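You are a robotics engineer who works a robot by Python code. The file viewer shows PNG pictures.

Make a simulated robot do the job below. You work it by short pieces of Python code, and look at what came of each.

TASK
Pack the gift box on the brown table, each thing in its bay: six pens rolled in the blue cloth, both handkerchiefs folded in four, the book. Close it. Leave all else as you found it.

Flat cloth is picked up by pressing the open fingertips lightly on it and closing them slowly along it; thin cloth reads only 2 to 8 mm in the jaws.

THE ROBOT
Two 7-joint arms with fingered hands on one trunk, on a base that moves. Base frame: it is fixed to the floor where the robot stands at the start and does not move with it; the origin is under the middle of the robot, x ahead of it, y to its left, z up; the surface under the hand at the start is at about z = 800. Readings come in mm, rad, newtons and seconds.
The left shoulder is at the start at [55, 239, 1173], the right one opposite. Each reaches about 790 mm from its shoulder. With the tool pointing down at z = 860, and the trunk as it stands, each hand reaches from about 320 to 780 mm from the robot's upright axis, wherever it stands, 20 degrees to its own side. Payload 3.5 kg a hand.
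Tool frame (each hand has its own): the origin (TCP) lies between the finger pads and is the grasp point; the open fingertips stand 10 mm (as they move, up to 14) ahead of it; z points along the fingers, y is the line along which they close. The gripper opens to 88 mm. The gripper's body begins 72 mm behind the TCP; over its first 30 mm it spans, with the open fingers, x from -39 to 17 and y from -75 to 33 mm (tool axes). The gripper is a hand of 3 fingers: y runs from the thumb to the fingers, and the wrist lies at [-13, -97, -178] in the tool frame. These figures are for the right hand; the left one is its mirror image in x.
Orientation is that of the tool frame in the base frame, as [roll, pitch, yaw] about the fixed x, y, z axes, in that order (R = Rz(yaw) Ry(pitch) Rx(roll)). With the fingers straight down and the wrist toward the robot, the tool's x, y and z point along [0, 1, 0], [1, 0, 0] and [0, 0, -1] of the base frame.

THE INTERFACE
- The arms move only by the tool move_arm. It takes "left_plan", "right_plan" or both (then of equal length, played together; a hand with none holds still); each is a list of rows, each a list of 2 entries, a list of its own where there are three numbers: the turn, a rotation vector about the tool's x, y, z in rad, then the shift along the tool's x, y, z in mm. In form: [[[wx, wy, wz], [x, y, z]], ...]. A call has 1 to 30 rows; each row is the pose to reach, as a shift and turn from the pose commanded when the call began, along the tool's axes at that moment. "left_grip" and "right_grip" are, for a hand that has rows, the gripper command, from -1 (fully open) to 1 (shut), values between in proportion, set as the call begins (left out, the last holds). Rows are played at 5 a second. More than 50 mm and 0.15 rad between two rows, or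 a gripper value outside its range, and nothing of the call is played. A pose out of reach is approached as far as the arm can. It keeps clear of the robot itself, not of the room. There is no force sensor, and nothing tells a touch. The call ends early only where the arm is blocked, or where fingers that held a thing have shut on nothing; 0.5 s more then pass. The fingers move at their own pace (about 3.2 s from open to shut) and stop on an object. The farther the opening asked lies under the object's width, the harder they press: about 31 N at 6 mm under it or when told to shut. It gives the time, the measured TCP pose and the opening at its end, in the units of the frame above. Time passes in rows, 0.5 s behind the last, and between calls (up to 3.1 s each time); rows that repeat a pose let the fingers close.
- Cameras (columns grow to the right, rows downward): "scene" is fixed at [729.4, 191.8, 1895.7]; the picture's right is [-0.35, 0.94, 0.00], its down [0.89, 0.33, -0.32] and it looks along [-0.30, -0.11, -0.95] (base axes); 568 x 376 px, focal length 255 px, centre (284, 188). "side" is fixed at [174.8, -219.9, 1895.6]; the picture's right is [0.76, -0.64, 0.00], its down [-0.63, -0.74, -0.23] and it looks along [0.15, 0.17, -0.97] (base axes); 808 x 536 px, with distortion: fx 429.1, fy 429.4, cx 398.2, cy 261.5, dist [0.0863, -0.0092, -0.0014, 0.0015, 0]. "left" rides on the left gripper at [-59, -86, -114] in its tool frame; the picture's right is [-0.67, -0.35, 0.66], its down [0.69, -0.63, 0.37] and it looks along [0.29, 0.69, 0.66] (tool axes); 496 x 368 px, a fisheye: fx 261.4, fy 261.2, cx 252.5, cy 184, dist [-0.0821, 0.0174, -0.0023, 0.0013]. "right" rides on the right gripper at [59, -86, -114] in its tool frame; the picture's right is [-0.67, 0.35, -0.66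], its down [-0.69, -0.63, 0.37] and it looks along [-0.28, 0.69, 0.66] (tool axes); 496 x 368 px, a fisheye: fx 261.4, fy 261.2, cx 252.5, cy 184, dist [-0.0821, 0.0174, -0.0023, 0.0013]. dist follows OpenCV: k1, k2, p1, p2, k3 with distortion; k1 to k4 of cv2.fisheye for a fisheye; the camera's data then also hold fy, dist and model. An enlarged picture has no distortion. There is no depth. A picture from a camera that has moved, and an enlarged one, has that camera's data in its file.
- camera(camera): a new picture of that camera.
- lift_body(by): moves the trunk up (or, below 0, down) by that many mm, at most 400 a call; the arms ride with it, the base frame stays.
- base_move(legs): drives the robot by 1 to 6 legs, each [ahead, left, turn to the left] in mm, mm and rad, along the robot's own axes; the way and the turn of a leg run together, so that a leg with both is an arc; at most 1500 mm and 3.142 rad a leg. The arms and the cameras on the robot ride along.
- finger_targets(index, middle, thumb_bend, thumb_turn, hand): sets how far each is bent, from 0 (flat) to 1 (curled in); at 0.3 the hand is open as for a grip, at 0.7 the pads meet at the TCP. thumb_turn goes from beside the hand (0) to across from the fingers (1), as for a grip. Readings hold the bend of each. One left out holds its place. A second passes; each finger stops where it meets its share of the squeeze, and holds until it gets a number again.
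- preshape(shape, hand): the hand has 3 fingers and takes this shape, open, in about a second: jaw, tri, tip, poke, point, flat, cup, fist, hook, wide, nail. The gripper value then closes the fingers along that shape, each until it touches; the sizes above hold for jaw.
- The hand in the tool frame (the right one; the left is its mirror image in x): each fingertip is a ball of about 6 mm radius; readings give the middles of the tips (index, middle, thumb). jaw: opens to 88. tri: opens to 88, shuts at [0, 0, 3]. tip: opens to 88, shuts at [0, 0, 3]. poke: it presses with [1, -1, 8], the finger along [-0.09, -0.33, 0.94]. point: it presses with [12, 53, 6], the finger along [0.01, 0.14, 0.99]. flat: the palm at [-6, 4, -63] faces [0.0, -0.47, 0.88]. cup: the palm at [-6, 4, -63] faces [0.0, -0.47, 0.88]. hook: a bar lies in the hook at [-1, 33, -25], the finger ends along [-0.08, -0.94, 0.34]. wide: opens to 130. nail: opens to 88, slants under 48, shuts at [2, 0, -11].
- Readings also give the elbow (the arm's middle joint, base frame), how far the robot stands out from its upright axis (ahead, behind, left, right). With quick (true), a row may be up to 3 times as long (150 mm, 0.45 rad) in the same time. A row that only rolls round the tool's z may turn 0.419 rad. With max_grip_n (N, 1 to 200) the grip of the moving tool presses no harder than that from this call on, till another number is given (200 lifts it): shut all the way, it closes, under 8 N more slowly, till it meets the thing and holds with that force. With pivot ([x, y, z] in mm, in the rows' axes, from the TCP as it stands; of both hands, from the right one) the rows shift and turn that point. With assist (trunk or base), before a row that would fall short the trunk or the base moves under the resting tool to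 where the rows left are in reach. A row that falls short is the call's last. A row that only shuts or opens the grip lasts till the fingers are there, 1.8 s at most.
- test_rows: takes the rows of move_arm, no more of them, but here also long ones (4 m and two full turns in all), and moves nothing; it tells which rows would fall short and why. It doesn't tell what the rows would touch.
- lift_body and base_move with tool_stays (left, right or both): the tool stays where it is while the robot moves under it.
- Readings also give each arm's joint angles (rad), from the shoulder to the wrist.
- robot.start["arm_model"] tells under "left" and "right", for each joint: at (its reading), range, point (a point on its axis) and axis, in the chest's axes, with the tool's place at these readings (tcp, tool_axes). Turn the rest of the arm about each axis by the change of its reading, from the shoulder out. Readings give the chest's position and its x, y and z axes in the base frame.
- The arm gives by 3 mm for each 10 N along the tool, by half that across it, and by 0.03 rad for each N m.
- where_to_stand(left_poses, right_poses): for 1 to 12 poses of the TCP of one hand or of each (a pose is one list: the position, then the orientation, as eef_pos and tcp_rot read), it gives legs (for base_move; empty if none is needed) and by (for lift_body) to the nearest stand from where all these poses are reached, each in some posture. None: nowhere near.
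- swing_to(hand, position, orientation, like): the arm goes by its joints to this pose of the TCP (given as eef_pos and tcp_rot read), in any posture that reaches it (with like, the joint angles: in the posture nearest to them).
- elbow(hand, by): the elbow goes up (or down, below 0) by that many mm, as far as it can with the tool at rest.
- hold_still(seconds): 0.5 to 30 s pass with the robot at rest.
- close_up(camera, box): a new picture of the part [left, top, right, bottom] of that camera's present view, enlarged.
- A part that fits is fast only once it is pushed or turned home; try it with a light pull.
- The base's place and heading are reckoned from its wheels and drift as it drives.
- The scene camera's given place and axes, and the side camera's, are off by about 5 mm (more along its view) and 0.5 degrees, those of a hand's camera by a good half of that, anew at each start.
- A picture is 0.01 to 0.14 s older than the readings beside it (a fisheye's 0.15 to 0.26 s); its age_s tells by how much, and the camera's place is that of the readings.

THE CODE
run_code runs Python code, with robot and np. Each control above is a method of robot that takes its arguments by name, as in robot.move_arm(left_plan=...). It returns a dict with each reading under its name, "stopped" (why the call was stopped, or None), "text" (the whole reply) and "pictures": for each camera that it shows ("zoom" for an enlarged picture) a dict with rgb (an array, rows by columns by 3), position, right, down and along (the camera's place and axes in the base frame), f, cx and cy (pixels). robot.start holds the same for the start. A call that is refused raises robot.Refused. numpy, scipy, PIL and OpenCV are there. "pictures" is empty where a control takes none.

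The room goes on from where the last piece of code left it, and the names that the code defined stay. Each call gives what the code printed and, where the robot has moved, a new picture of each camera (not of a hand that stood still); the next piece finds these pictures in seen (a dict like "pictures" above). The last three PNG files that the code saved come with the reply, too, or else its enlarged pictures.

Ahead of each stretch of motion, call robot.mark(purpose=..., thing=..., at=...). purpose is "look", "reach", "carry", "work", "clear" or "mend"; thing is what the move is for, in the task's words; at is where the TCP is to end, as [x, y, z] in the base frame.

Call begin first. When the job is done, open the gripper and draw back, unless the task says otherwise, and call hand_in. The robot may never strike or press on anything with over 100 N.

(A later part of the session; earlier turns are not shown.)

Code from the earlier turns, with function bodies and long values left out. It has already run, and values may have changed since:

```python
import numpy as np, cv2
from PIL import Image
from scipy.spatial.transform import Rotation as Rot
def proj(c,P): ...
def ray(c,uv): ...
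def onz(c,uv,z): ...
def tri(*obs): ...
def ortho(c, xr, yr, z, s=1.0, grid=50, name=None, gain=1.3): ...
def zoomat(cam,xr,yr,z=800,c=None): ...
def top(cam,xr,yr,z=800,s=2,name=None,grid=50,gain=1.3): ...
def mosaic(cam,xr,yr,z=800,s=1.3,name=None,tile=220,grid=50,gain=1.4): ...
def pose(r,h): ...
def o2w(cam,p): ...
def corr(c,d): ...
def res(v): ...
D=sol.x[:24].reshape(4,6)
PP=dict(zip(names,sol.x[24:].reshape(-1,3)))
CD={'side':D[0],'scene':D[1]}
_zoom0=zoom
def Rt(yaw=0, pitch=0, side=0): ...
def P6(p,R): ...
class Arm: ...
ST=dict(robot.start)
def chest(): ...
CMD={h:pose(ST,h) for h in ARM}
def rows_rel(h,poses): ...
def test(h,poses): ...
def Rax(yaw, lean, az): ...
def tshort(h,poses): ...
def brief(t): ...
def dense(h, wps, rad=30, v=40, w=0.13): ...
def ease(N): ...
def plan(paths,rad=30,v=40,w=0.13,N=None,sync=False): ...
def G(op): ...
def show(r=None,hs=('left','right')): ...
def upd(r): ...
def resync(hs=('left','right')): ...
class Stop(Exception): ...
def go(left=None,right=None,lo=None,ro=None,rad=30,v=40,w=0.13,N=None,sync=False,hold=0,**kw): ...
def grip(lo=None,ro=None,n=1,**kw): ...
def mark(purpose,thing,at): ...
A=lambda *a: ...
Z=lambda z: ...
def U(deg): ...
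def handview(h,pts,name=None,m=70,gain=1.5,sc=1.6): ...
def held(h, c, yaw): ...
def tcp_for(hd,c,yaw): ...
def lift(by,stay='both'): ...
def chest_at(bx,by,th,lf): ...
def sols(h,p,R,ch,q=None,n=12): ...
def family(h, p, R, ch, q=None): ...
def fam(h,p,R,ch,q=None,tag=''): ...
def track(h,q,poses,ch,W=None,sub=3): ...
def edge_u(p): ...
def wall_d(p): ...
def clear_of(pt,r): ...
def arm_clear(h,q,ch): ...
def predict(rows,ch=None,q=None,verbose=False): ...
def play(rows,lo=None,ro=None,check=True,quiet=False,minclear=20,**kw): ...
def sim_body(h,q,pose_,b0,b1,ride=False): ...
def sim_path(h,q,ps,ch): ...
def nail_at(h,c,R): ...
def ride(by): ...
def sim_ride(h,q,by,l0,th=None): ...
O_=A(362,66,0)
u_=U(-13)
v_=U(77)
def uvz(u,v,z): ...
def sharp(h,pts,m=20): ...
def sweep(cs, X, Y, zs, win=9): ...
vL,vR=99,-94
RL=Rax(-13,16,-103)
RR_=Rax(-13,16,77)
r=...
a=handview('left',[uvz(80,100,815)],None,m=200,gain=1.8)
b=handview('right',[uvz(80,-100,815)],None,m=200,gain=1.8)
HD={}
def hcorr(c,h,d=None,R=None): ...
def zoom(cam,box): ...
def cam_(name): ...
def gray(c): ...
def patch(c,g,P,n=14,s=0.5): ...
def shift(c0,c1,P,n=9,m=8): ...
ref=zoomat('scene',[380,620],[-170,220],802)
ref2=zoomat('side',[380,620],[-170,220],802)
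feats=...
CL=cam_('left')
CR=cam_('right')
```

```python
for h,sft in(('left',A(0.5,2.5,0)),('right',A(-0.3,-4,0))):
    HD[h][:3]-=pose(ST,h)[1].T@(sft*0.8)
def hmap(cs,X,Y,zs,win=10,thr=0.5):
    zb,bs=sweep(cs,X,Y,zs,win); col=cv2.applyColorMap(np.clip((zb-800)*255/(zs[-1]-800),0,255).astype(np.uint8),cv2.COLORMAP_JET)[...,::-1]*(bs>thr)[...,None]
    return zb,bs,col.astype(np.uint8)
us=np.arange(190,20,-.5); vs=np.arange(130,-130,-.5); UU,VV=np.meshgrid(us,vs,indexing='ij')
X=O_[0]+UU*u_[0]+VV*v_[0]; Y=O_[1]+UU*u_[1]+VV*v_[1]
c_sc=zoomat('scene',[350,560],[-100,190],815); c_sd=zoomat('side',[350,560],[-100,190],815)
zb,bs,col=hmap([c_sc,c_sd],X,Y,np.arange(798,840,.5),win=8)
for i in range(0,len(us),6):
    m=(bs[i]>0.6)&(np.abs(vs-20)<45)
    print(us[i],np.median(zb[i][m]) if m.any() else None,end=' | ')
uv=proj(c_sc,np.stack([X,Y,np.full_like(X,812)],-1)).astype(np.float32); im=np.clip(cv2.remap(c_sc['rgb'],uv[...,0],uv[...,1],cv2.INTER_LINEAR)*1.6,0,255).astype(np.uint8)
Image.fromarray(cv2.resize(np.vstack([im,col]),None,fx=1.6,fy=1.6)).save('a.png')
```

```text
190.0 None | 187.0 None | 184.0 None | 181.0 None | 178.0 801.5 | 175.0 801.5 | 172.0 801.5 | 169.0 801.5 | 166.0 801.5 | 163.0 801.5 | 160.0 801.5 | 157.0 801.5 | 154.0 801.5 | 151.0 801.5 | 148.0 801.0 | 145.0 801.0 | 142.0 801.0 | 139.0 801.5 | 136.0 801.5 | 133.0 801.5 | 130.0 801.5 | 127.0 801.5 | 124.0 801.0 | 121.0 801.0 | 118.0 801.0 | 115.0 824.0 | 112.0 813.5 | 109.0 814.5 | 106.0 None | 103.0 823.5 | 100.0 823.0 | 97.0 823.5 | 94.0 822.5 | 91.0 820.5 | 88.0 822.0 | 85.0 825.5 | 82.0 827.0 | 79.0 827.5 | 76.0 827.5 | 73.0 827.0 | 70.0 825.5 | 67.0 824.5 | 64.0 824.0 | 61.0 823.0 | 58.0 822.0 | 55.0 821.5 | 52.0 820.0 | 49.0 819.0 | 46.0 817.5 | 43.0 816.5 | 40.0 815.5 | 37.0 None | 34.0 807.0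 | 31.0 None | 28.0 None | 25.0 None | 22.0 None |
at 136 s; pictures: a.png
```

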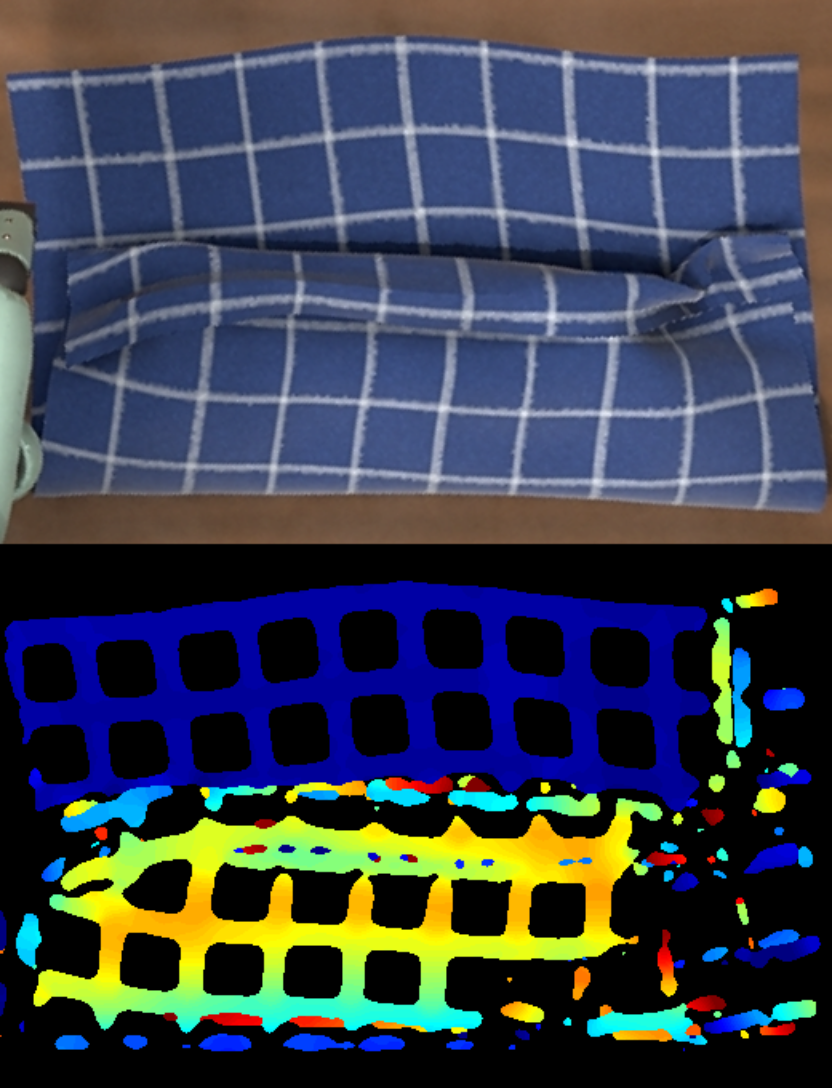

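```python
RL=Rax(-13,15,-103); RR_=Rax(-13,15,77); vL,vR=58,-56
mark('reach','pens in the blue cloth',uvz(75,vL,814))
rows=plan({'left':[(uvz(75,vL,865),RL),(uvz(75,vL,835),None,12)],'right':[(uvz(75,vR,865),RR_),(uvz(75,vR,835),None,12)]},N=11); predict(rows,verbose=True); play(rows,lo=88,ro=88)
go(left=[(uvz(75,vL,813.7),None,8)],right=[(uvz(75,vR,813.7),None,8)])
top('scene',[330,600],[-130,230],812,3,'c.png')
a=handview('left',[CMD['left'][0]],'a.png',m=300,gain=1.8); b=handview('right',[CMD['right'][0]],'b.png',m=300,gain=1.8)
```

```text
left table/wall clearance [130. 717.] end elbow [191. 407. 960.] q [ 0.5   0.71 -0.66  2.03  0.92 -1.37  1.26] max err 0.2
right table/wall clearance [ 63. 189.] end elbow [ 202. -290.  916.] q [ 0.58  0.29 -0.88  1.97  0.62 -1.95  2.02] max err 0.2
left p [447.8 106.  834.2] err [-0.3  0.4 -0.8] rot 0.003 open 80.0 elbow [190.0, 407.0, 959.0] q [0.49, 0.71, -0.66, 2.04, 0.91, -1.37, 1.26] 
    tips [[494.3, 90.8, 833.0], [498.1, 103.6, 829.2], [398.9, 117.1, 834.0]]
right p [422.3  -5.8 834.9] err [-0.2 -0.4 -0.1] rot 0.003 open 83.1 elbow [200.0, -290.0, 914.0] q [0.57, 0.29, -0.88, 1.98, 0.61, -1.95, 2.02] 
    tips [[470.9, -11.2, 833.7], [469.4, -26.3, 829.5], [372.4, 5.6, 833.7]]
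t 138.4 stopped None chest [5.0, 0.4, 1176.9]
left p [448.4 106.2 812.9] err [ 0.3  0.6 -0.8] rot 0.004 open 80.0 elbow [183.0, 404.0, 953.0] q [0.47, 0.69, -0.68, 1.99, 0.85, -1.3, 1.22] 
    tips [[494.9, 91.0, 811.7], [498.7, 103.8, 807.9], [399.5, 117.3, 812.7]]
right p [422.9  -5.6 814.1] err [ 0.4 -0.2  0.4] rot 0.003 open 83.1 elbow [200.0, -296.0, 916.0] q [0.57, 0.31, -0.92, 1.93, 0.56, -1.86, 2.02] 
    tips [[471.5, -11.0, 812.9], [470.0, -26.1, 808.7], [373.0, 5.8, 812.9]]
t 139.7 stopped None chest [4.8, 0.4, 1177.2]
at 142 s; pictures: scene, right, left, side, c.png, a.png, b.png
```

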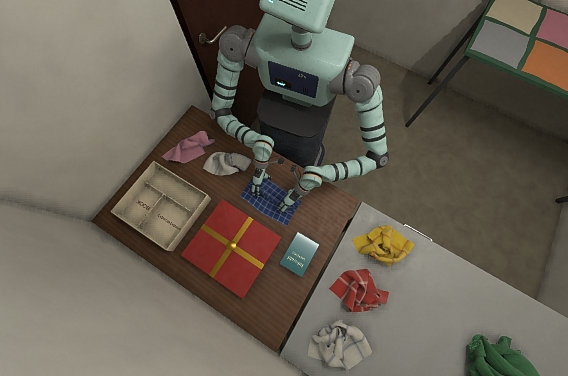

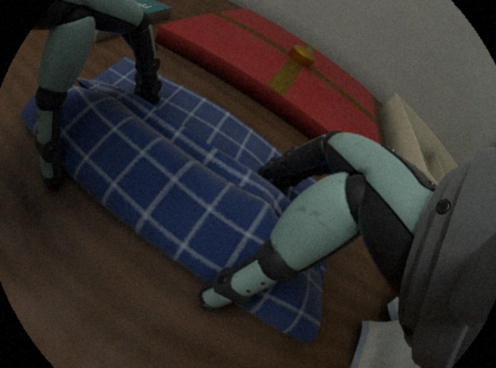

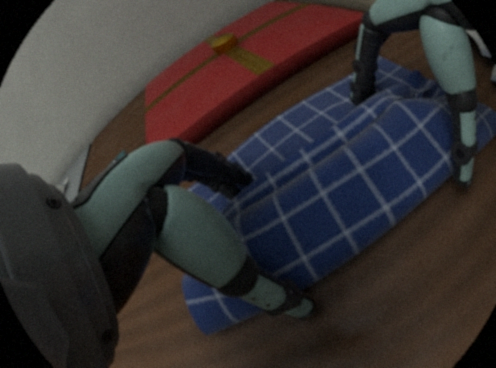

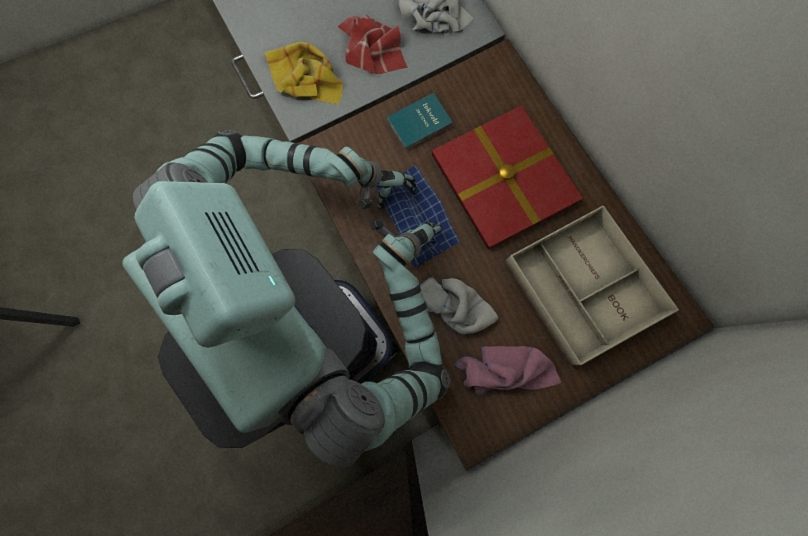

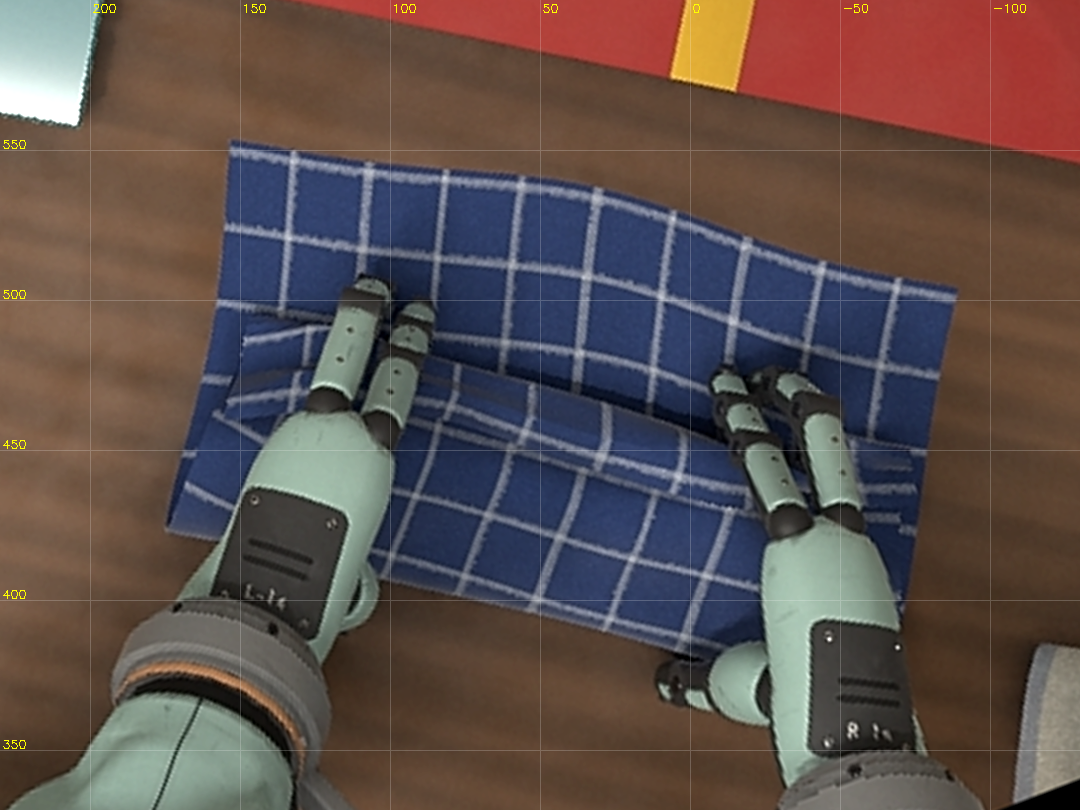

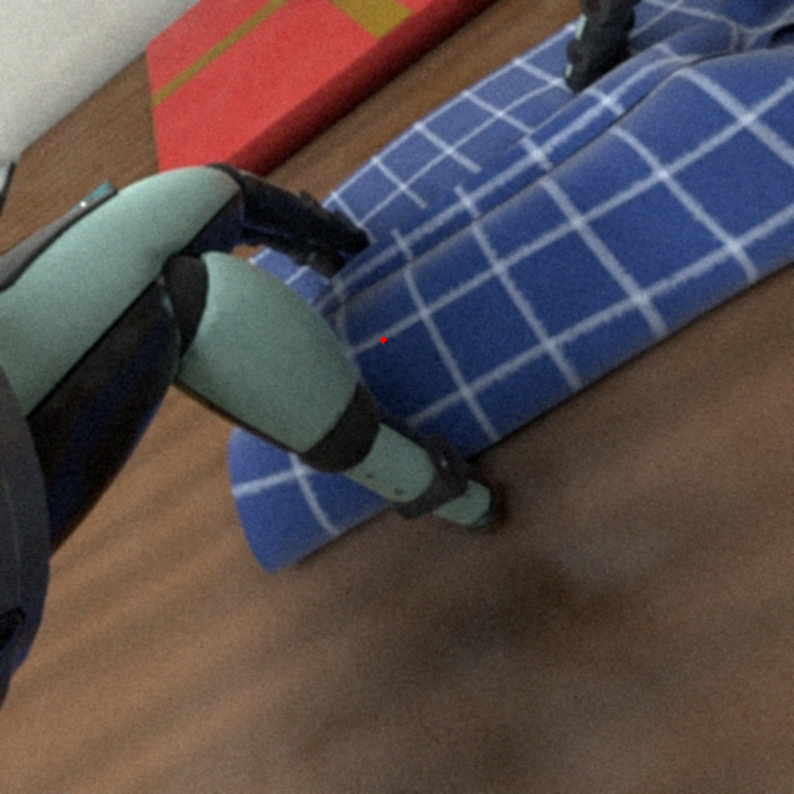

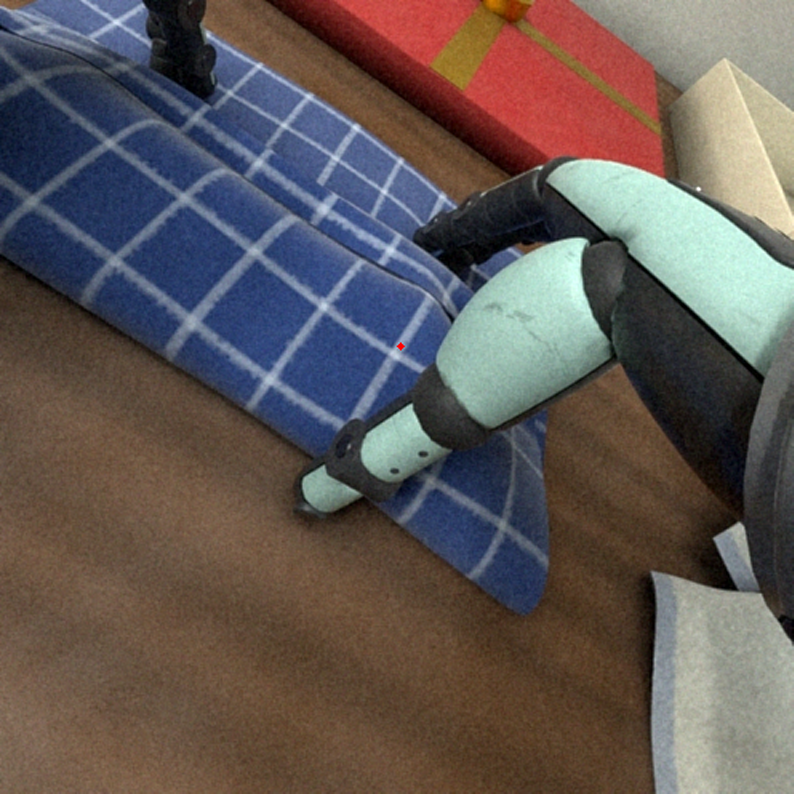

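```python
def pitchR(R,deg,yaw=-13): return Rot.from_rotvec(-U(yaw+90)*np.radians(deg)).as_matrix()@R
RL2=pitchR(RL,2); RR2=pitchR(RR_,2); print(RL2[:,1])
mark('work','pens in the blue cloth: squeeze to a bundle',uvz(56,vL,815))
go(left=[(uvz(74,vL,814.8),RL2,1),(uvz(56,vL,815.5),None,2.75)],right=[(uvz(74,vR,814),RR2,1),(uvz(56,vR,814.7),None,2.75)],lo=42,ro=42,max_grip_n=8,hold=2,rad=0)
print(ST['left_fingertips'],ST['right_fingertips'])
c_sc=top('scene',[330,600],[-130,230],812,3,'c.png')
a=handview('left',[CMD['left'][0]],'a.png',m=300,gain=1.8); b=handview('right',[CMD['right'][0]],'b.png',m=300,gain=1.8)
```

```text
[ 0.974 -0.225  0.035]
left p [430.3 110.5 818.1] err [0.7 0.6 2.6] rot 0.011 open 57.3 elbow [162.0, 414.0, 950.0] q [0.4, 0.72, -0.67, 2.08, 0.79, -1.28, 1.23] 
    tips [[462.6, 97.1, 817.9], [469.7, 110.6, 814.0], [397.1, 117.4, 815.1]]
right p [403.5  -1.3 815.6] err [-0.5 -0.1  0.9] rot 0.006 open 59.3 elbow [186.0, -295.0, 908.0] q [0.52, 0.3, -0.96, 1.98, 0.49, -1.89, 2.05] 
    tips [[441.5, -3.4, 813.9], [441.4, -17.6, 811.9], [371.1, 7.0, 812.2]]
t 144.5 stopped None chest [4.2, 0.1, 1177.3]
[[-5.2, 34.4, 3.2], [10.1, 38.2, 3.3], [-0.3, -34.0, 1.6]] [[5.4, 37.4, 4.6], [-8.5, 40.4, 3.0], [0.3, -33.5, 2.4]]
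at 145 s; pictures: scene, right, left, side, c.png, a.png, b.png
```

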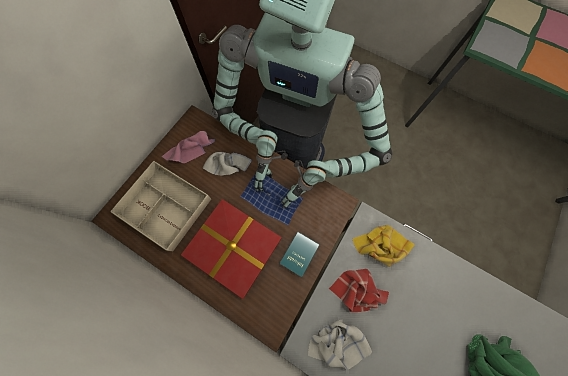

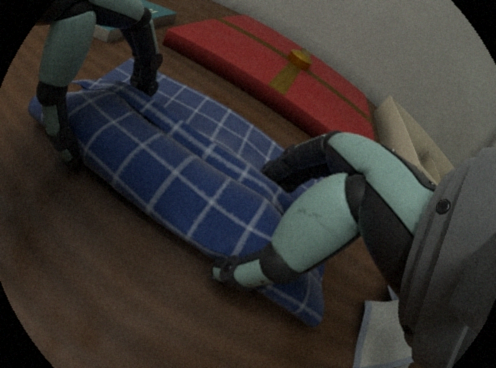

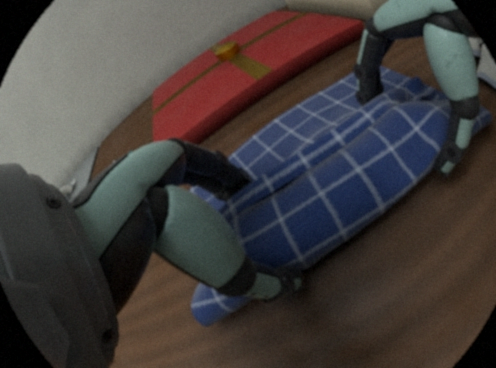

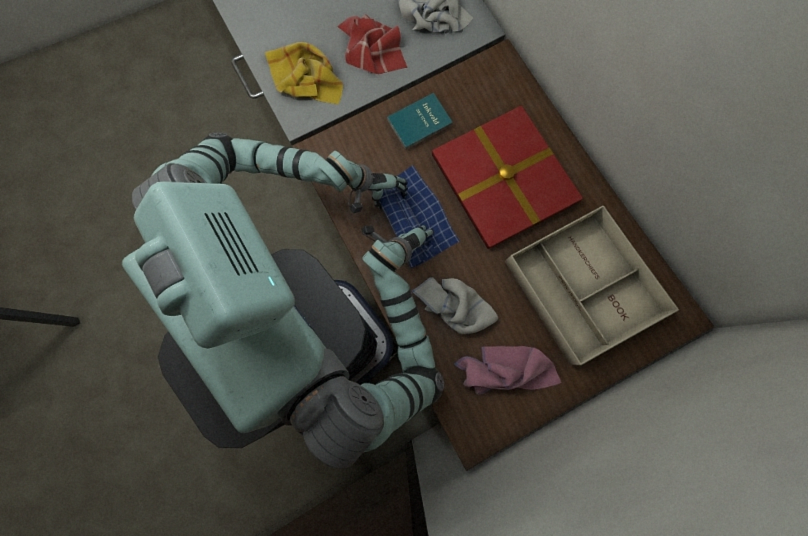

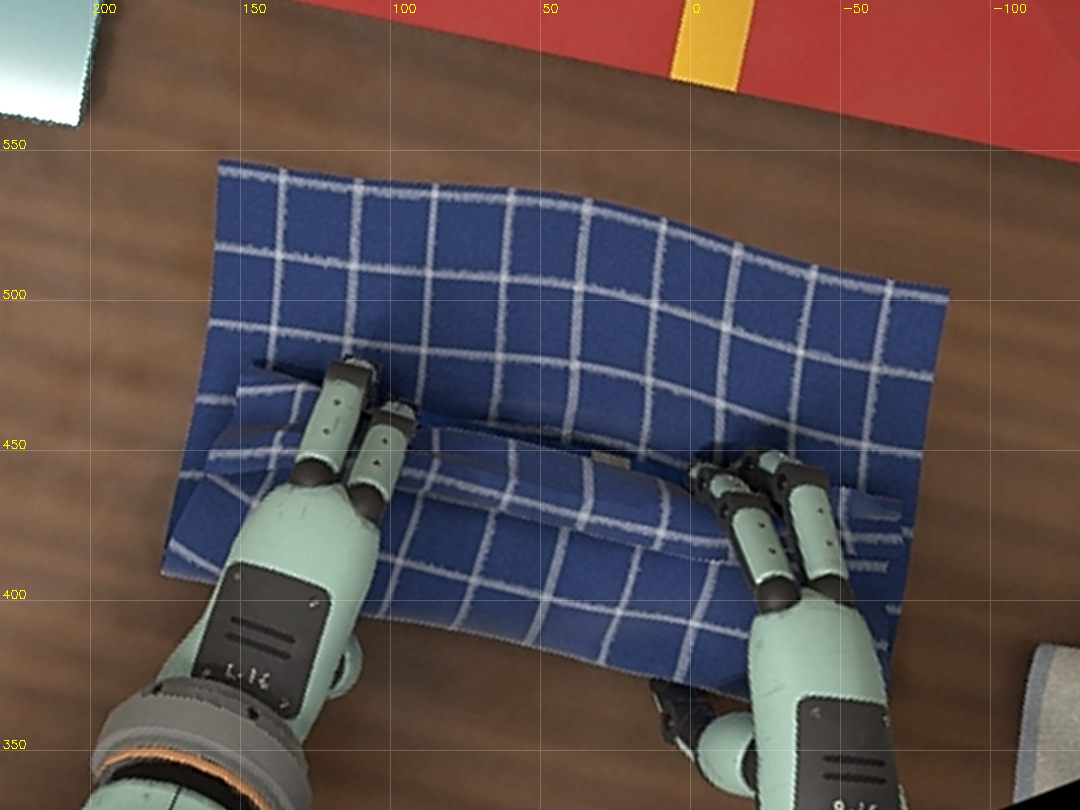

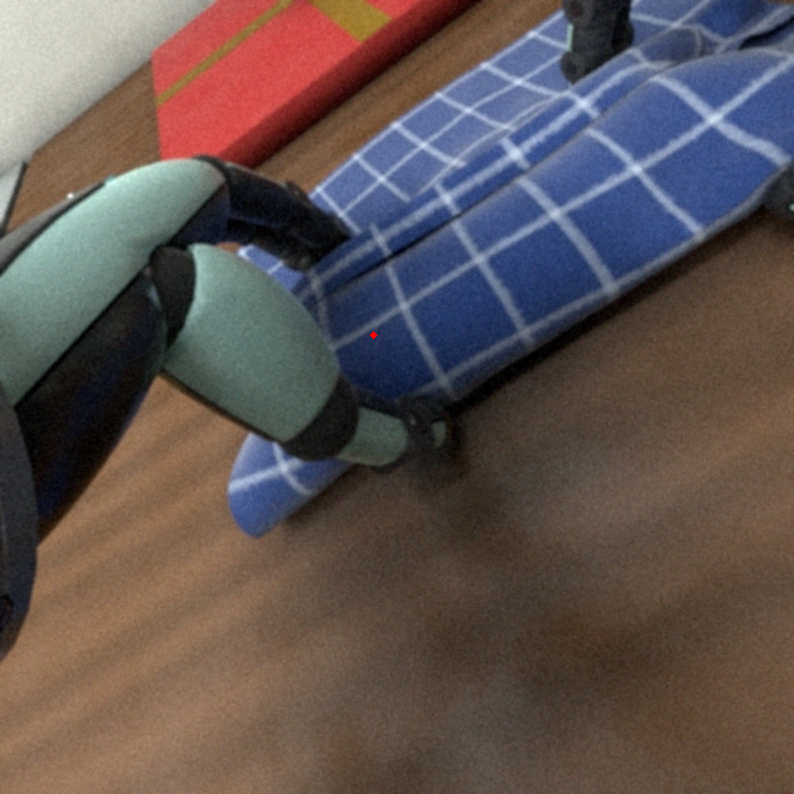

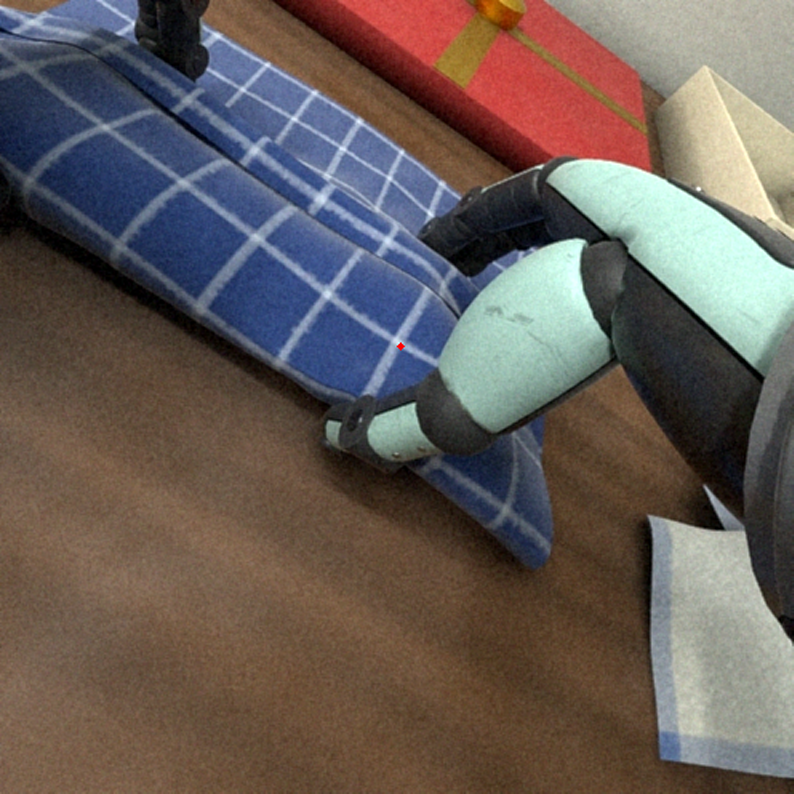

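```python
mark('work','pens in the blue cloth: take up the slack',uvz(26,vL,815))
go(left=[(uvz(47,vL,814.6),None,2.8),(uvz(26,vL,814.6),None,4)],right=[(uvz(47,vR,814.0),None,2.8),(uvz(26,vR,814.0),None,4)],lo=80,ro=80,max_grip_n=15,rad=0)
c_sc=top('scene',[330,600],[-130,230],812,3,'c.png')
a=handview('left',[CMD['left'][0]],'a.png',m=300,gain=1.8)
```

```text
left p [400.1 117.2 813.7] err [-0.3  0.5 -0.9] rot 0.002 open 81.1 elbow [139.0, 424.0, 948.0] q [0.31, 0.75, -0.67, 2.17, 0.75, -1.3, 1.26] 
    tips [[443.6, 102.3, 813.9], [447.8, 115.5, 810.6], [354.7, 127.6, 810.1]]
right p [374.4   5.3 813.6] err [-0.3 -0.3 -0.4] rot 0.004 open 78.8 elbow [168.0, -290.0, 898.1] q [0.47, 0.28, -1.0, 2.04, 0.45, -1.96, 2.09] 
    tips [[420.9, -0.2, 813.8], [417.2, -15.0, 809.7], [329.9, 16.0, 809.9]]
t 147.4 stopped None chest [4.7, 0.4, 1177.1]
at 148 s; pictures: scene, right, left, side, c.png, a.png
```

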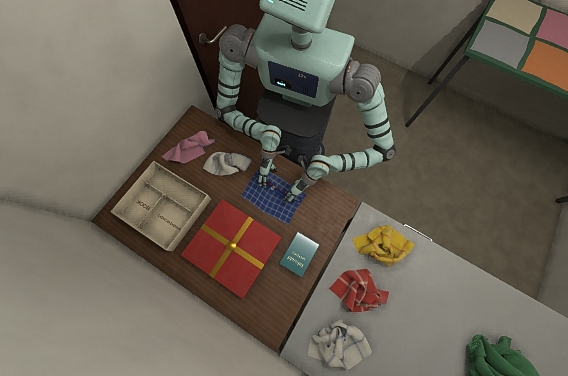

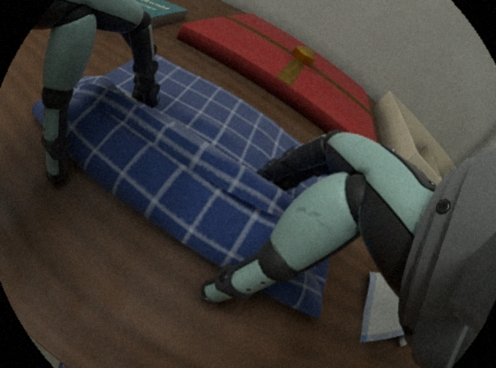

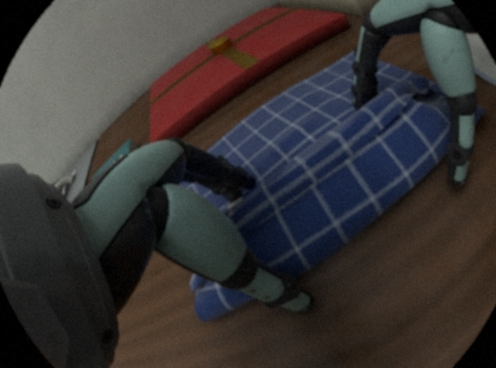

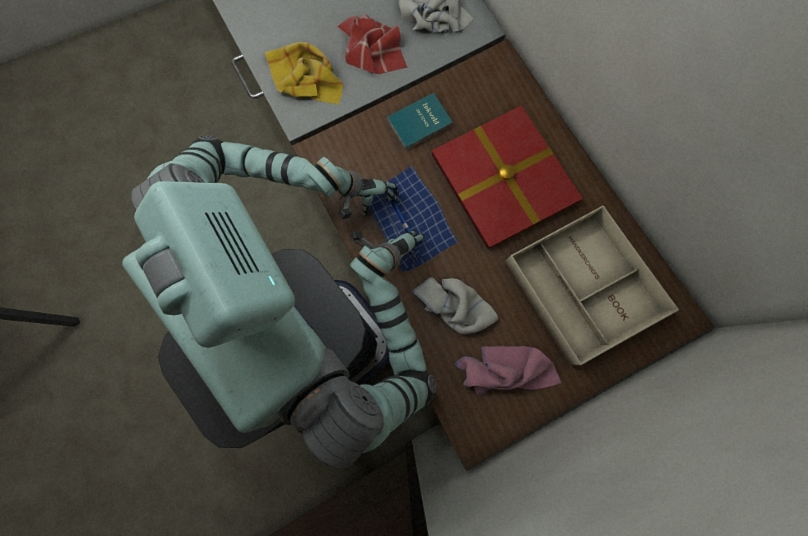

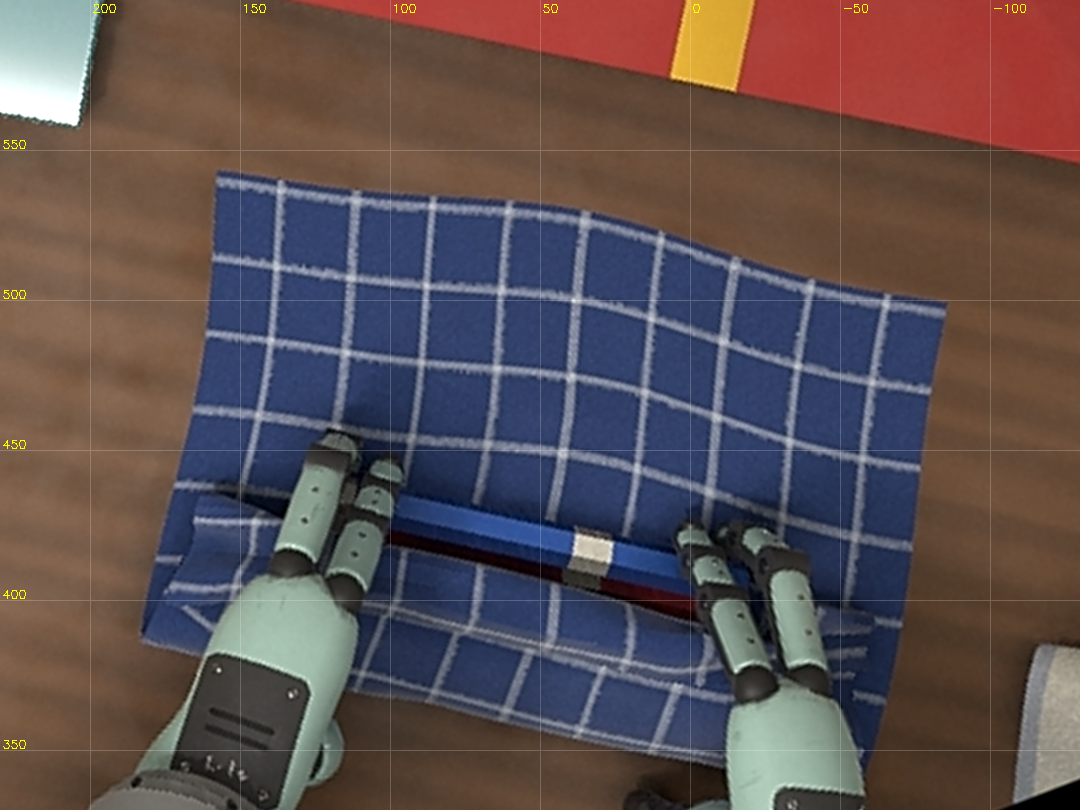

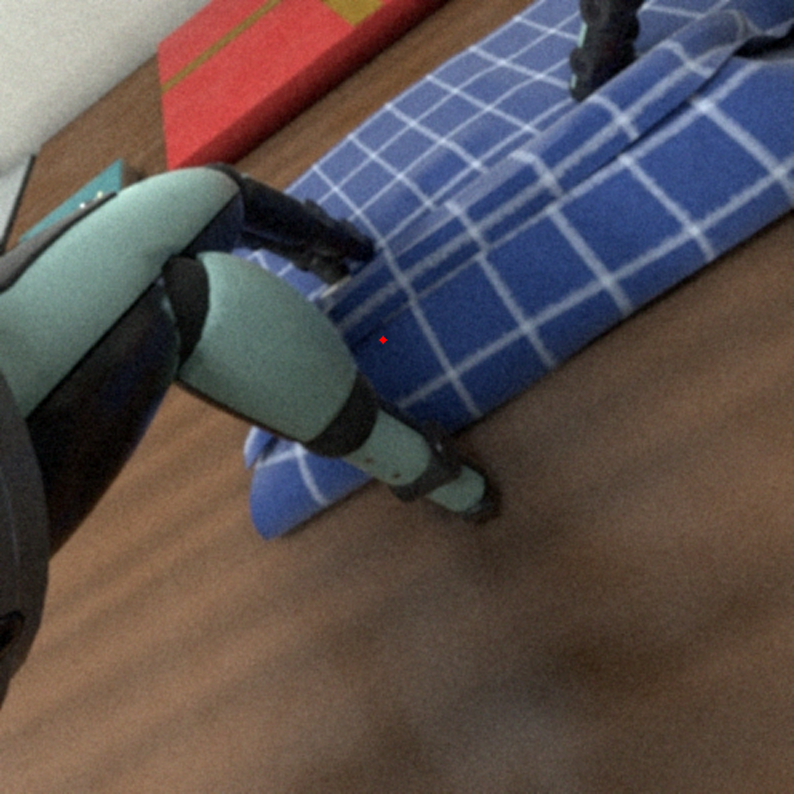

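```python
show()
us=np.arange(185,-20,-.5); vs=np.arange(130,-130,-.5); UU,VV=np.meshgrid(us,vs,indexing='ij')
X=O_[0]+UU*u_[0]+VV*v_[0]; Y=O_[1]+UU*u_[1]+VV*v_[1]
c_sc=zoomat('scene',[320,560],[-100,190],815); c_sd=zoomat('side',[320,560],[-100,190],815)
zb,bs,col=hmap([c_sc,c_sd],X,Y,np.arange(798,840,.5),win=8)
for i in range(0,len(us),6):
    m=(bs[i]>0.6)&(np.abs(vs-15)<35)
    print(us[i],np.median(zb[i][m]) if m.any() else None,end=' | ')
def rect(c,X,Y,z,gain=1.6):
    uv=proj(c,np.stack([X,Y,np.full_like(X,z)],-1)).astype(np.float32); return np.clip(cv2.remap(c['rgb'],uv[...,0],uv[...,1],cv2.INTER_LINEAR)*float(gain),0,255).astype(np.uint8)
Image.fromarray(cv2.resize(np.hstack([rect(c_sc,X,Y,812),rect(c_sd,X,Y,812)]),None,fx=1.5,fy=1.5)).save('a.png')
```

```text
left p [400.1 117.2 813.7] err [-0.3  0.5 -0.9] rot 0.002 open 81.1 elbow [139.0, 424.0, 948.0] q [0.31, 0.75, -0.67, 2.17, 0.75, -1.3, 1.26] 
    tips [[443.6, 102.3, 813.9], [447.8, 115.5, 810.6], [354.7, 127.6, 810.1]]
right p [374.4   5.3 813.6] err [-0.3 -0.3 -0.4] rot 0.004 open 78.8 elbow [168.0, -290.0, 898.1] q [0.47, 0.28, -1.0, 2.04, 0.45, -1.96, 2.09] 
    tips [[420.9, -0.2, 813.8], [417.2, -15.0, 809.7], [329.9, 16.0, 809.9]]
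t 147.4 stopped None chest [4.7, 0.4, 1177.1]
185.0 None | 182.0 None | 179.0 None | 176.0 None | 173.0 None | 170.0 None | 167.0 801.5 | 164.0 801.5 | 161.0 801.5 | 158.0 801.5 | 155.0 801.5 | 152.0 801.5 | 149.0 801.5 | 146.0 801.5 | 143.0 801.5 | 140.0 801.0 | 137.0 801.0 | 134.0 801.0 | 131.0 801.5 | 128.0 801.5 | 125.0 801.5 | 122.0 801.5 | 119.0 801.5 | 116.0 801.5 | 113.0 801.5 | 110.0 801.5 | 107.0 801.5 | 104.0 802.5 | 101.0 803.0 | 98.0 803.0 | 95.0 802.5 | 92.0 802.0 | 89.0 801.0 | 86.0 801.0 | 83.0 801.0 | 80.0 801.0 | 77.0 801.5 | 74.0 801.5 | 71.0 801.5 | 68.0 801.5 | 65.0 811.5 | 62.0 812.0 | 59.0 814.5 | 56.0 826.0 | 53.0 825.5 | 50.0 824.5 | 47.0 831.5 | 44.0 832.0 | 41.0 833.5 | 38.0 834.5 | 35.0 834.5 | 32.0 830.5 | 29.0 817.5 | 26.0 824.5 | 23.0 824.0 | 20.0 823.0 | 17.0 822.0 | 14.0 821.0 | 11.0 819.5 | 8.0 818.0 | 5.0 815.5 | 2.0 814.5 | -1.0 None | -4.0 None | -7.0 None | -10.0 None | -13.0 None | -16.0 None | -19.0 825.0 |
at 148 s; pictures: a.png
```

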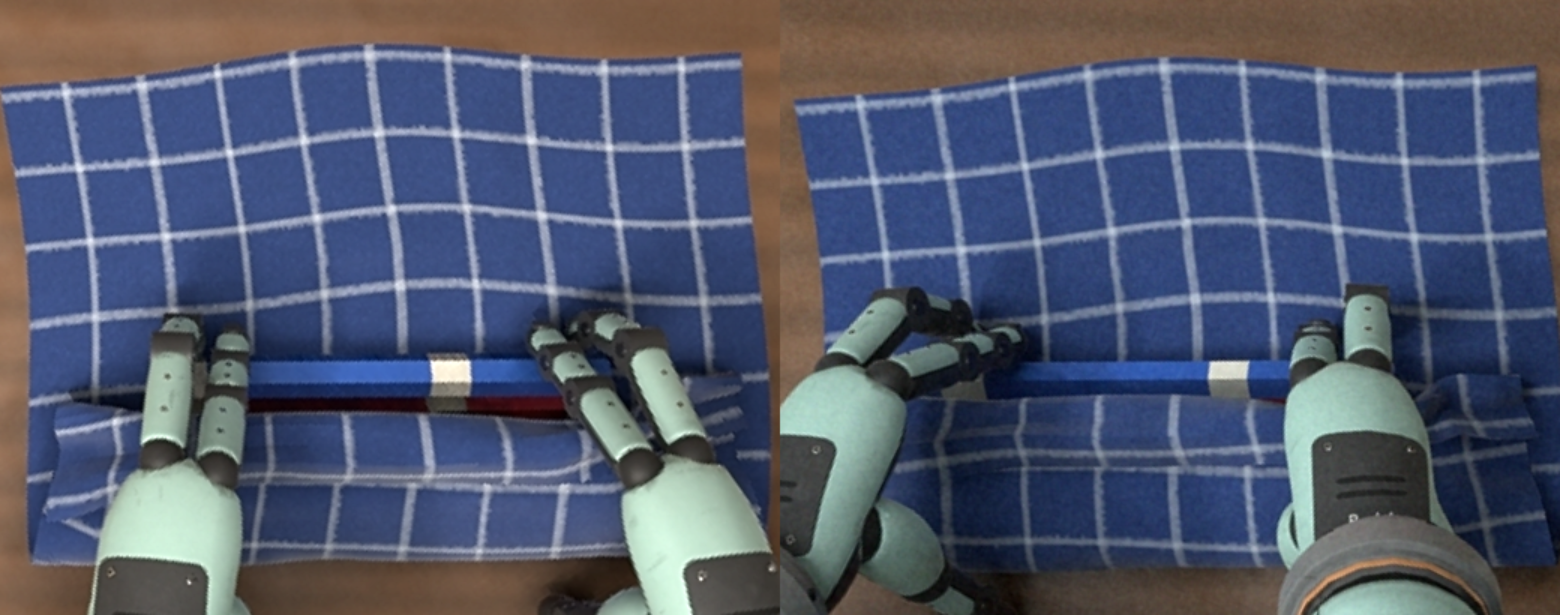

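```python
TH={h:np.array(ST[h+'_fingertips'])[2] for h in('left','right')}
R3={'left':pitchR(RL,8),'right':pitchR(RR_,8)}; VS={'left':56,'right':-54}
def thumb_at(h,u,z): return uvz(u,VS[h],z)-R3[h]@TH[h]
path={h:[(thumb_at(h,-15,834.5),R3[h],10),(thumb_at(h,15,834.5),None,10),(thumb_at(h,45,834.5),None,7),(thumb_at(h,58,829),None,7),(thumb_at(h,70,824),None,7),(thumb_at(h,88,817),None,7),(thumb_at(h,105,840),None,12)] for h in R3}
mark('work','blue cloth: smooth the inner hem over the pens',path['left'][-1][0])
go(left=path['left'],right=path['right'],sync=True,rad=6)
c_sc=top('scene',[330,600],[-130,230],815,3,'c.png')
a=handview('left',[uvz(45,0,820)],'a.png',m=260,gain=1.8)
```

```text
left p [521.9  87.3 847.4] err [ 0.2  0.7 -1. ] rot 0.004 open 81.1 elbow [223.0, 379.0, 962.0] q [0.61, 0.62, -0.66, 1.83, 0.81, -1.2, 1.13] 
    tips [[565.1, 72.4, 852.3], [569.6, 85.6, 849.1], [477.1, 97.6, 839.0]]
right p [496.4 -20.9 848.5] err [ 0.3 -0.1  0.1] rot 0.003 open 78.8 elbow [241.0, -304.0, 946.0] q [0.72, 0.37, -0.89, 1.83, 0.53, -1.73, 1.96] 
    tips [[542.6, -26.3, 853.5], [539.4, -41.2, 849.3], [451.2, -10.5, 840.5]]
t 152.0 stopped None chest [5.3, 0.2, 1177.0]
at 152 s; pictures: scene, right, left, side, c.png, a.png
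```

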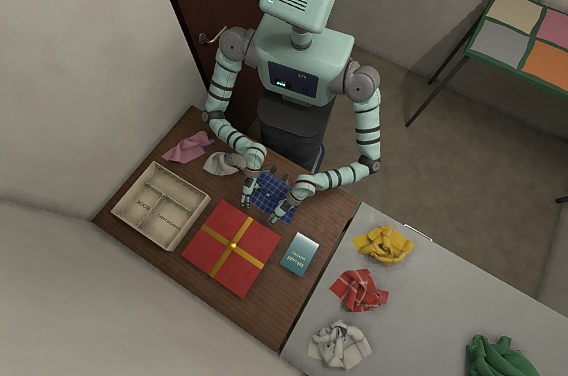

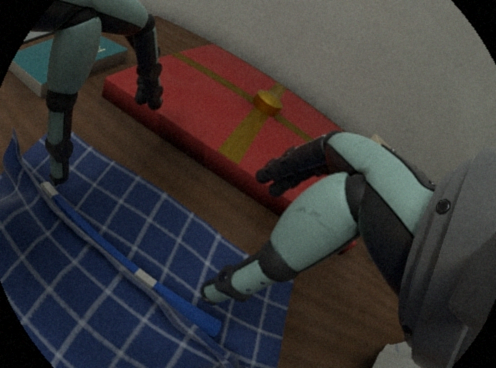

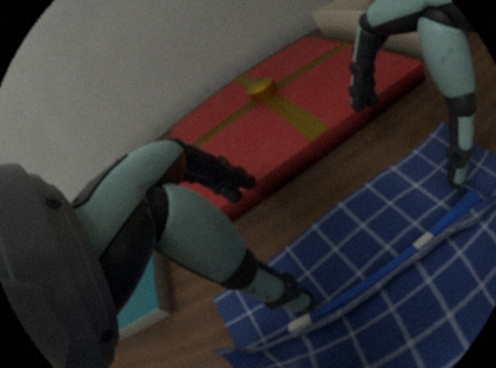

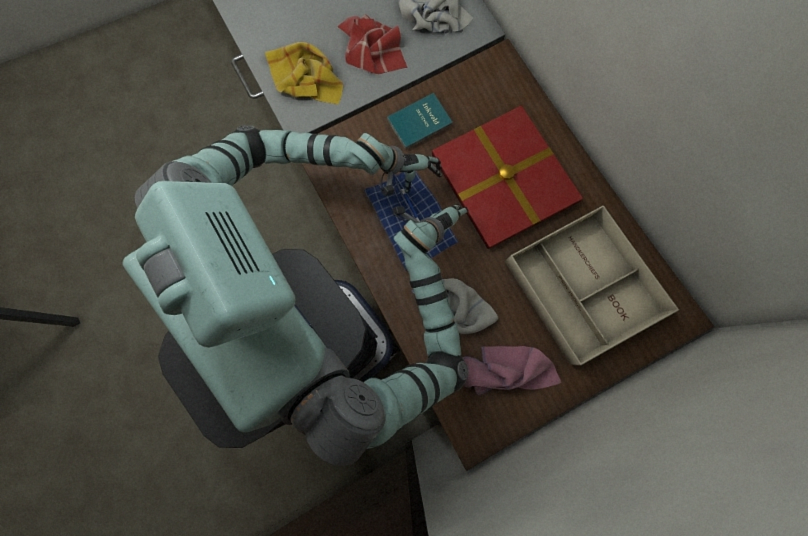

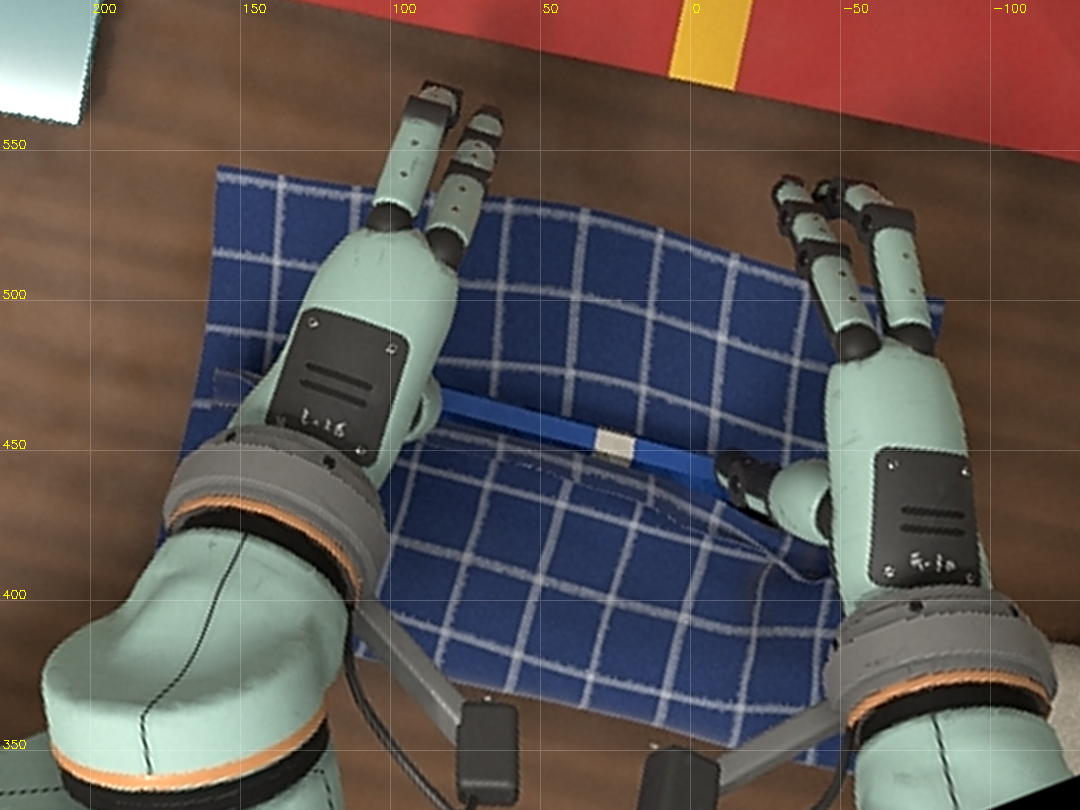

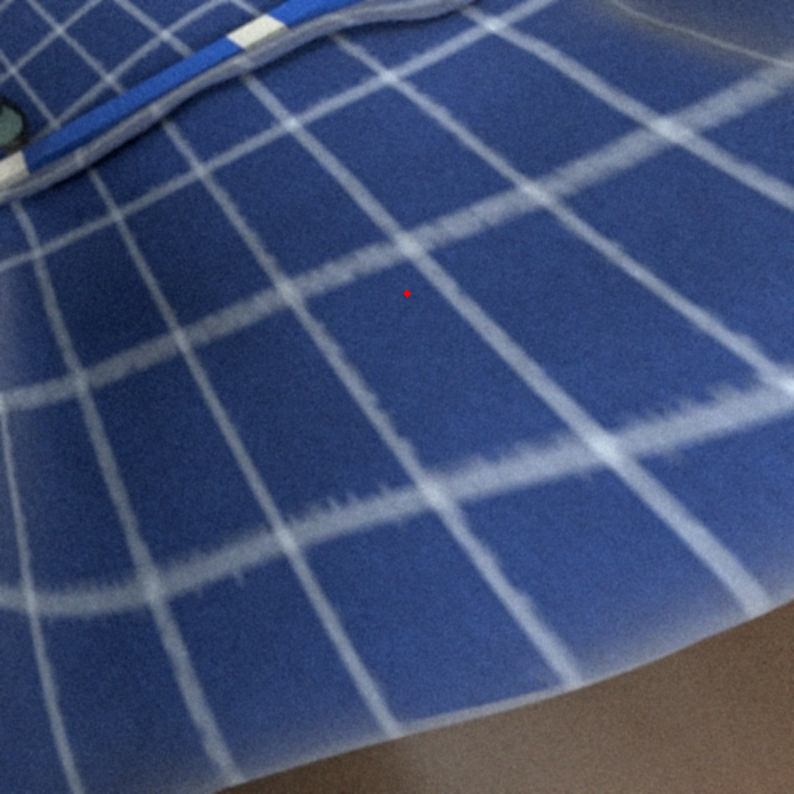

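```python
us=np.arange(130,-15,-.5); vs=np.arange(60,-60,-.5); UU,VV=np.meshgrid(us,vs,indexing='ij')
X=O_[0]+UU*u_[0]+VV*v_[0]; Y=O_[1]+UU*u_[1]+VV*v_[1]
c_sc=zoomat('scene',[320,560],[-100,190],815); CL=cam_('left'); CR=cam_('right')
zb,bs,col=hmap([c_sc,CL,CR],X,Y,np.arange(798,835,.5),win=8,thr=.4)
for i in range(0,len(us),6):
    m=(bs[i]>0.45)&(np.abs(vs)<35)
    print(us[i],np.median(zb[i][m]) if m.any() else None,end=' | ')
Image.fromarray(cv2.resize(np.hstack([rect(c_sc,X,Y,815),rect(CL,X,Y,815),rect(CR,X,Y,815),col]),None,fx=1.6,fy=1.6)).save('a.png')
top('side',[330,600],[-130,230],815,3,'c.png');
```

```text
130.0 820.0 | 127.0 819.5 | 124.0 819.75 | 121.0 820.25 | 118.0 809.0 | 115.0 809.0 | 112.0 819.25 | 109.0 819.5 | 106.0 833.5 | 103.0 829.5 | 100.0 833.5 | 97.0 834.0 | 94.0 814.5 | 91.0 829.0 | 88.0 829.0 | 85.0 828.0 | 82.0 833.25 | 79.0 824.5 | 76.0 824.5 | 73.0 824.0 | 70.0 833.0 | 67.0 833.0 | 64.0 833.5 | 61.0 833.5 | 58.0 833.5 | 55.0 829.5 | 52.0 828.5 | 49.0 828.0 | 46.0 832.5 | 43.0 833.5 | 40.0 833.75 | 37.0 None | 34.0 None | 31.0 None | 28.0 834.5 | 25.0 None | 22.0 None | 19.0 None | 16.0 None | 13.0 None | 10.0 None | 7.0 None | 4.0 None | 1.0 None | -2.0 None | -5.0 None | -8.0 None | -11.0 None | -14.0 None |
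at 152 s; pictures: a.png, c.png
```

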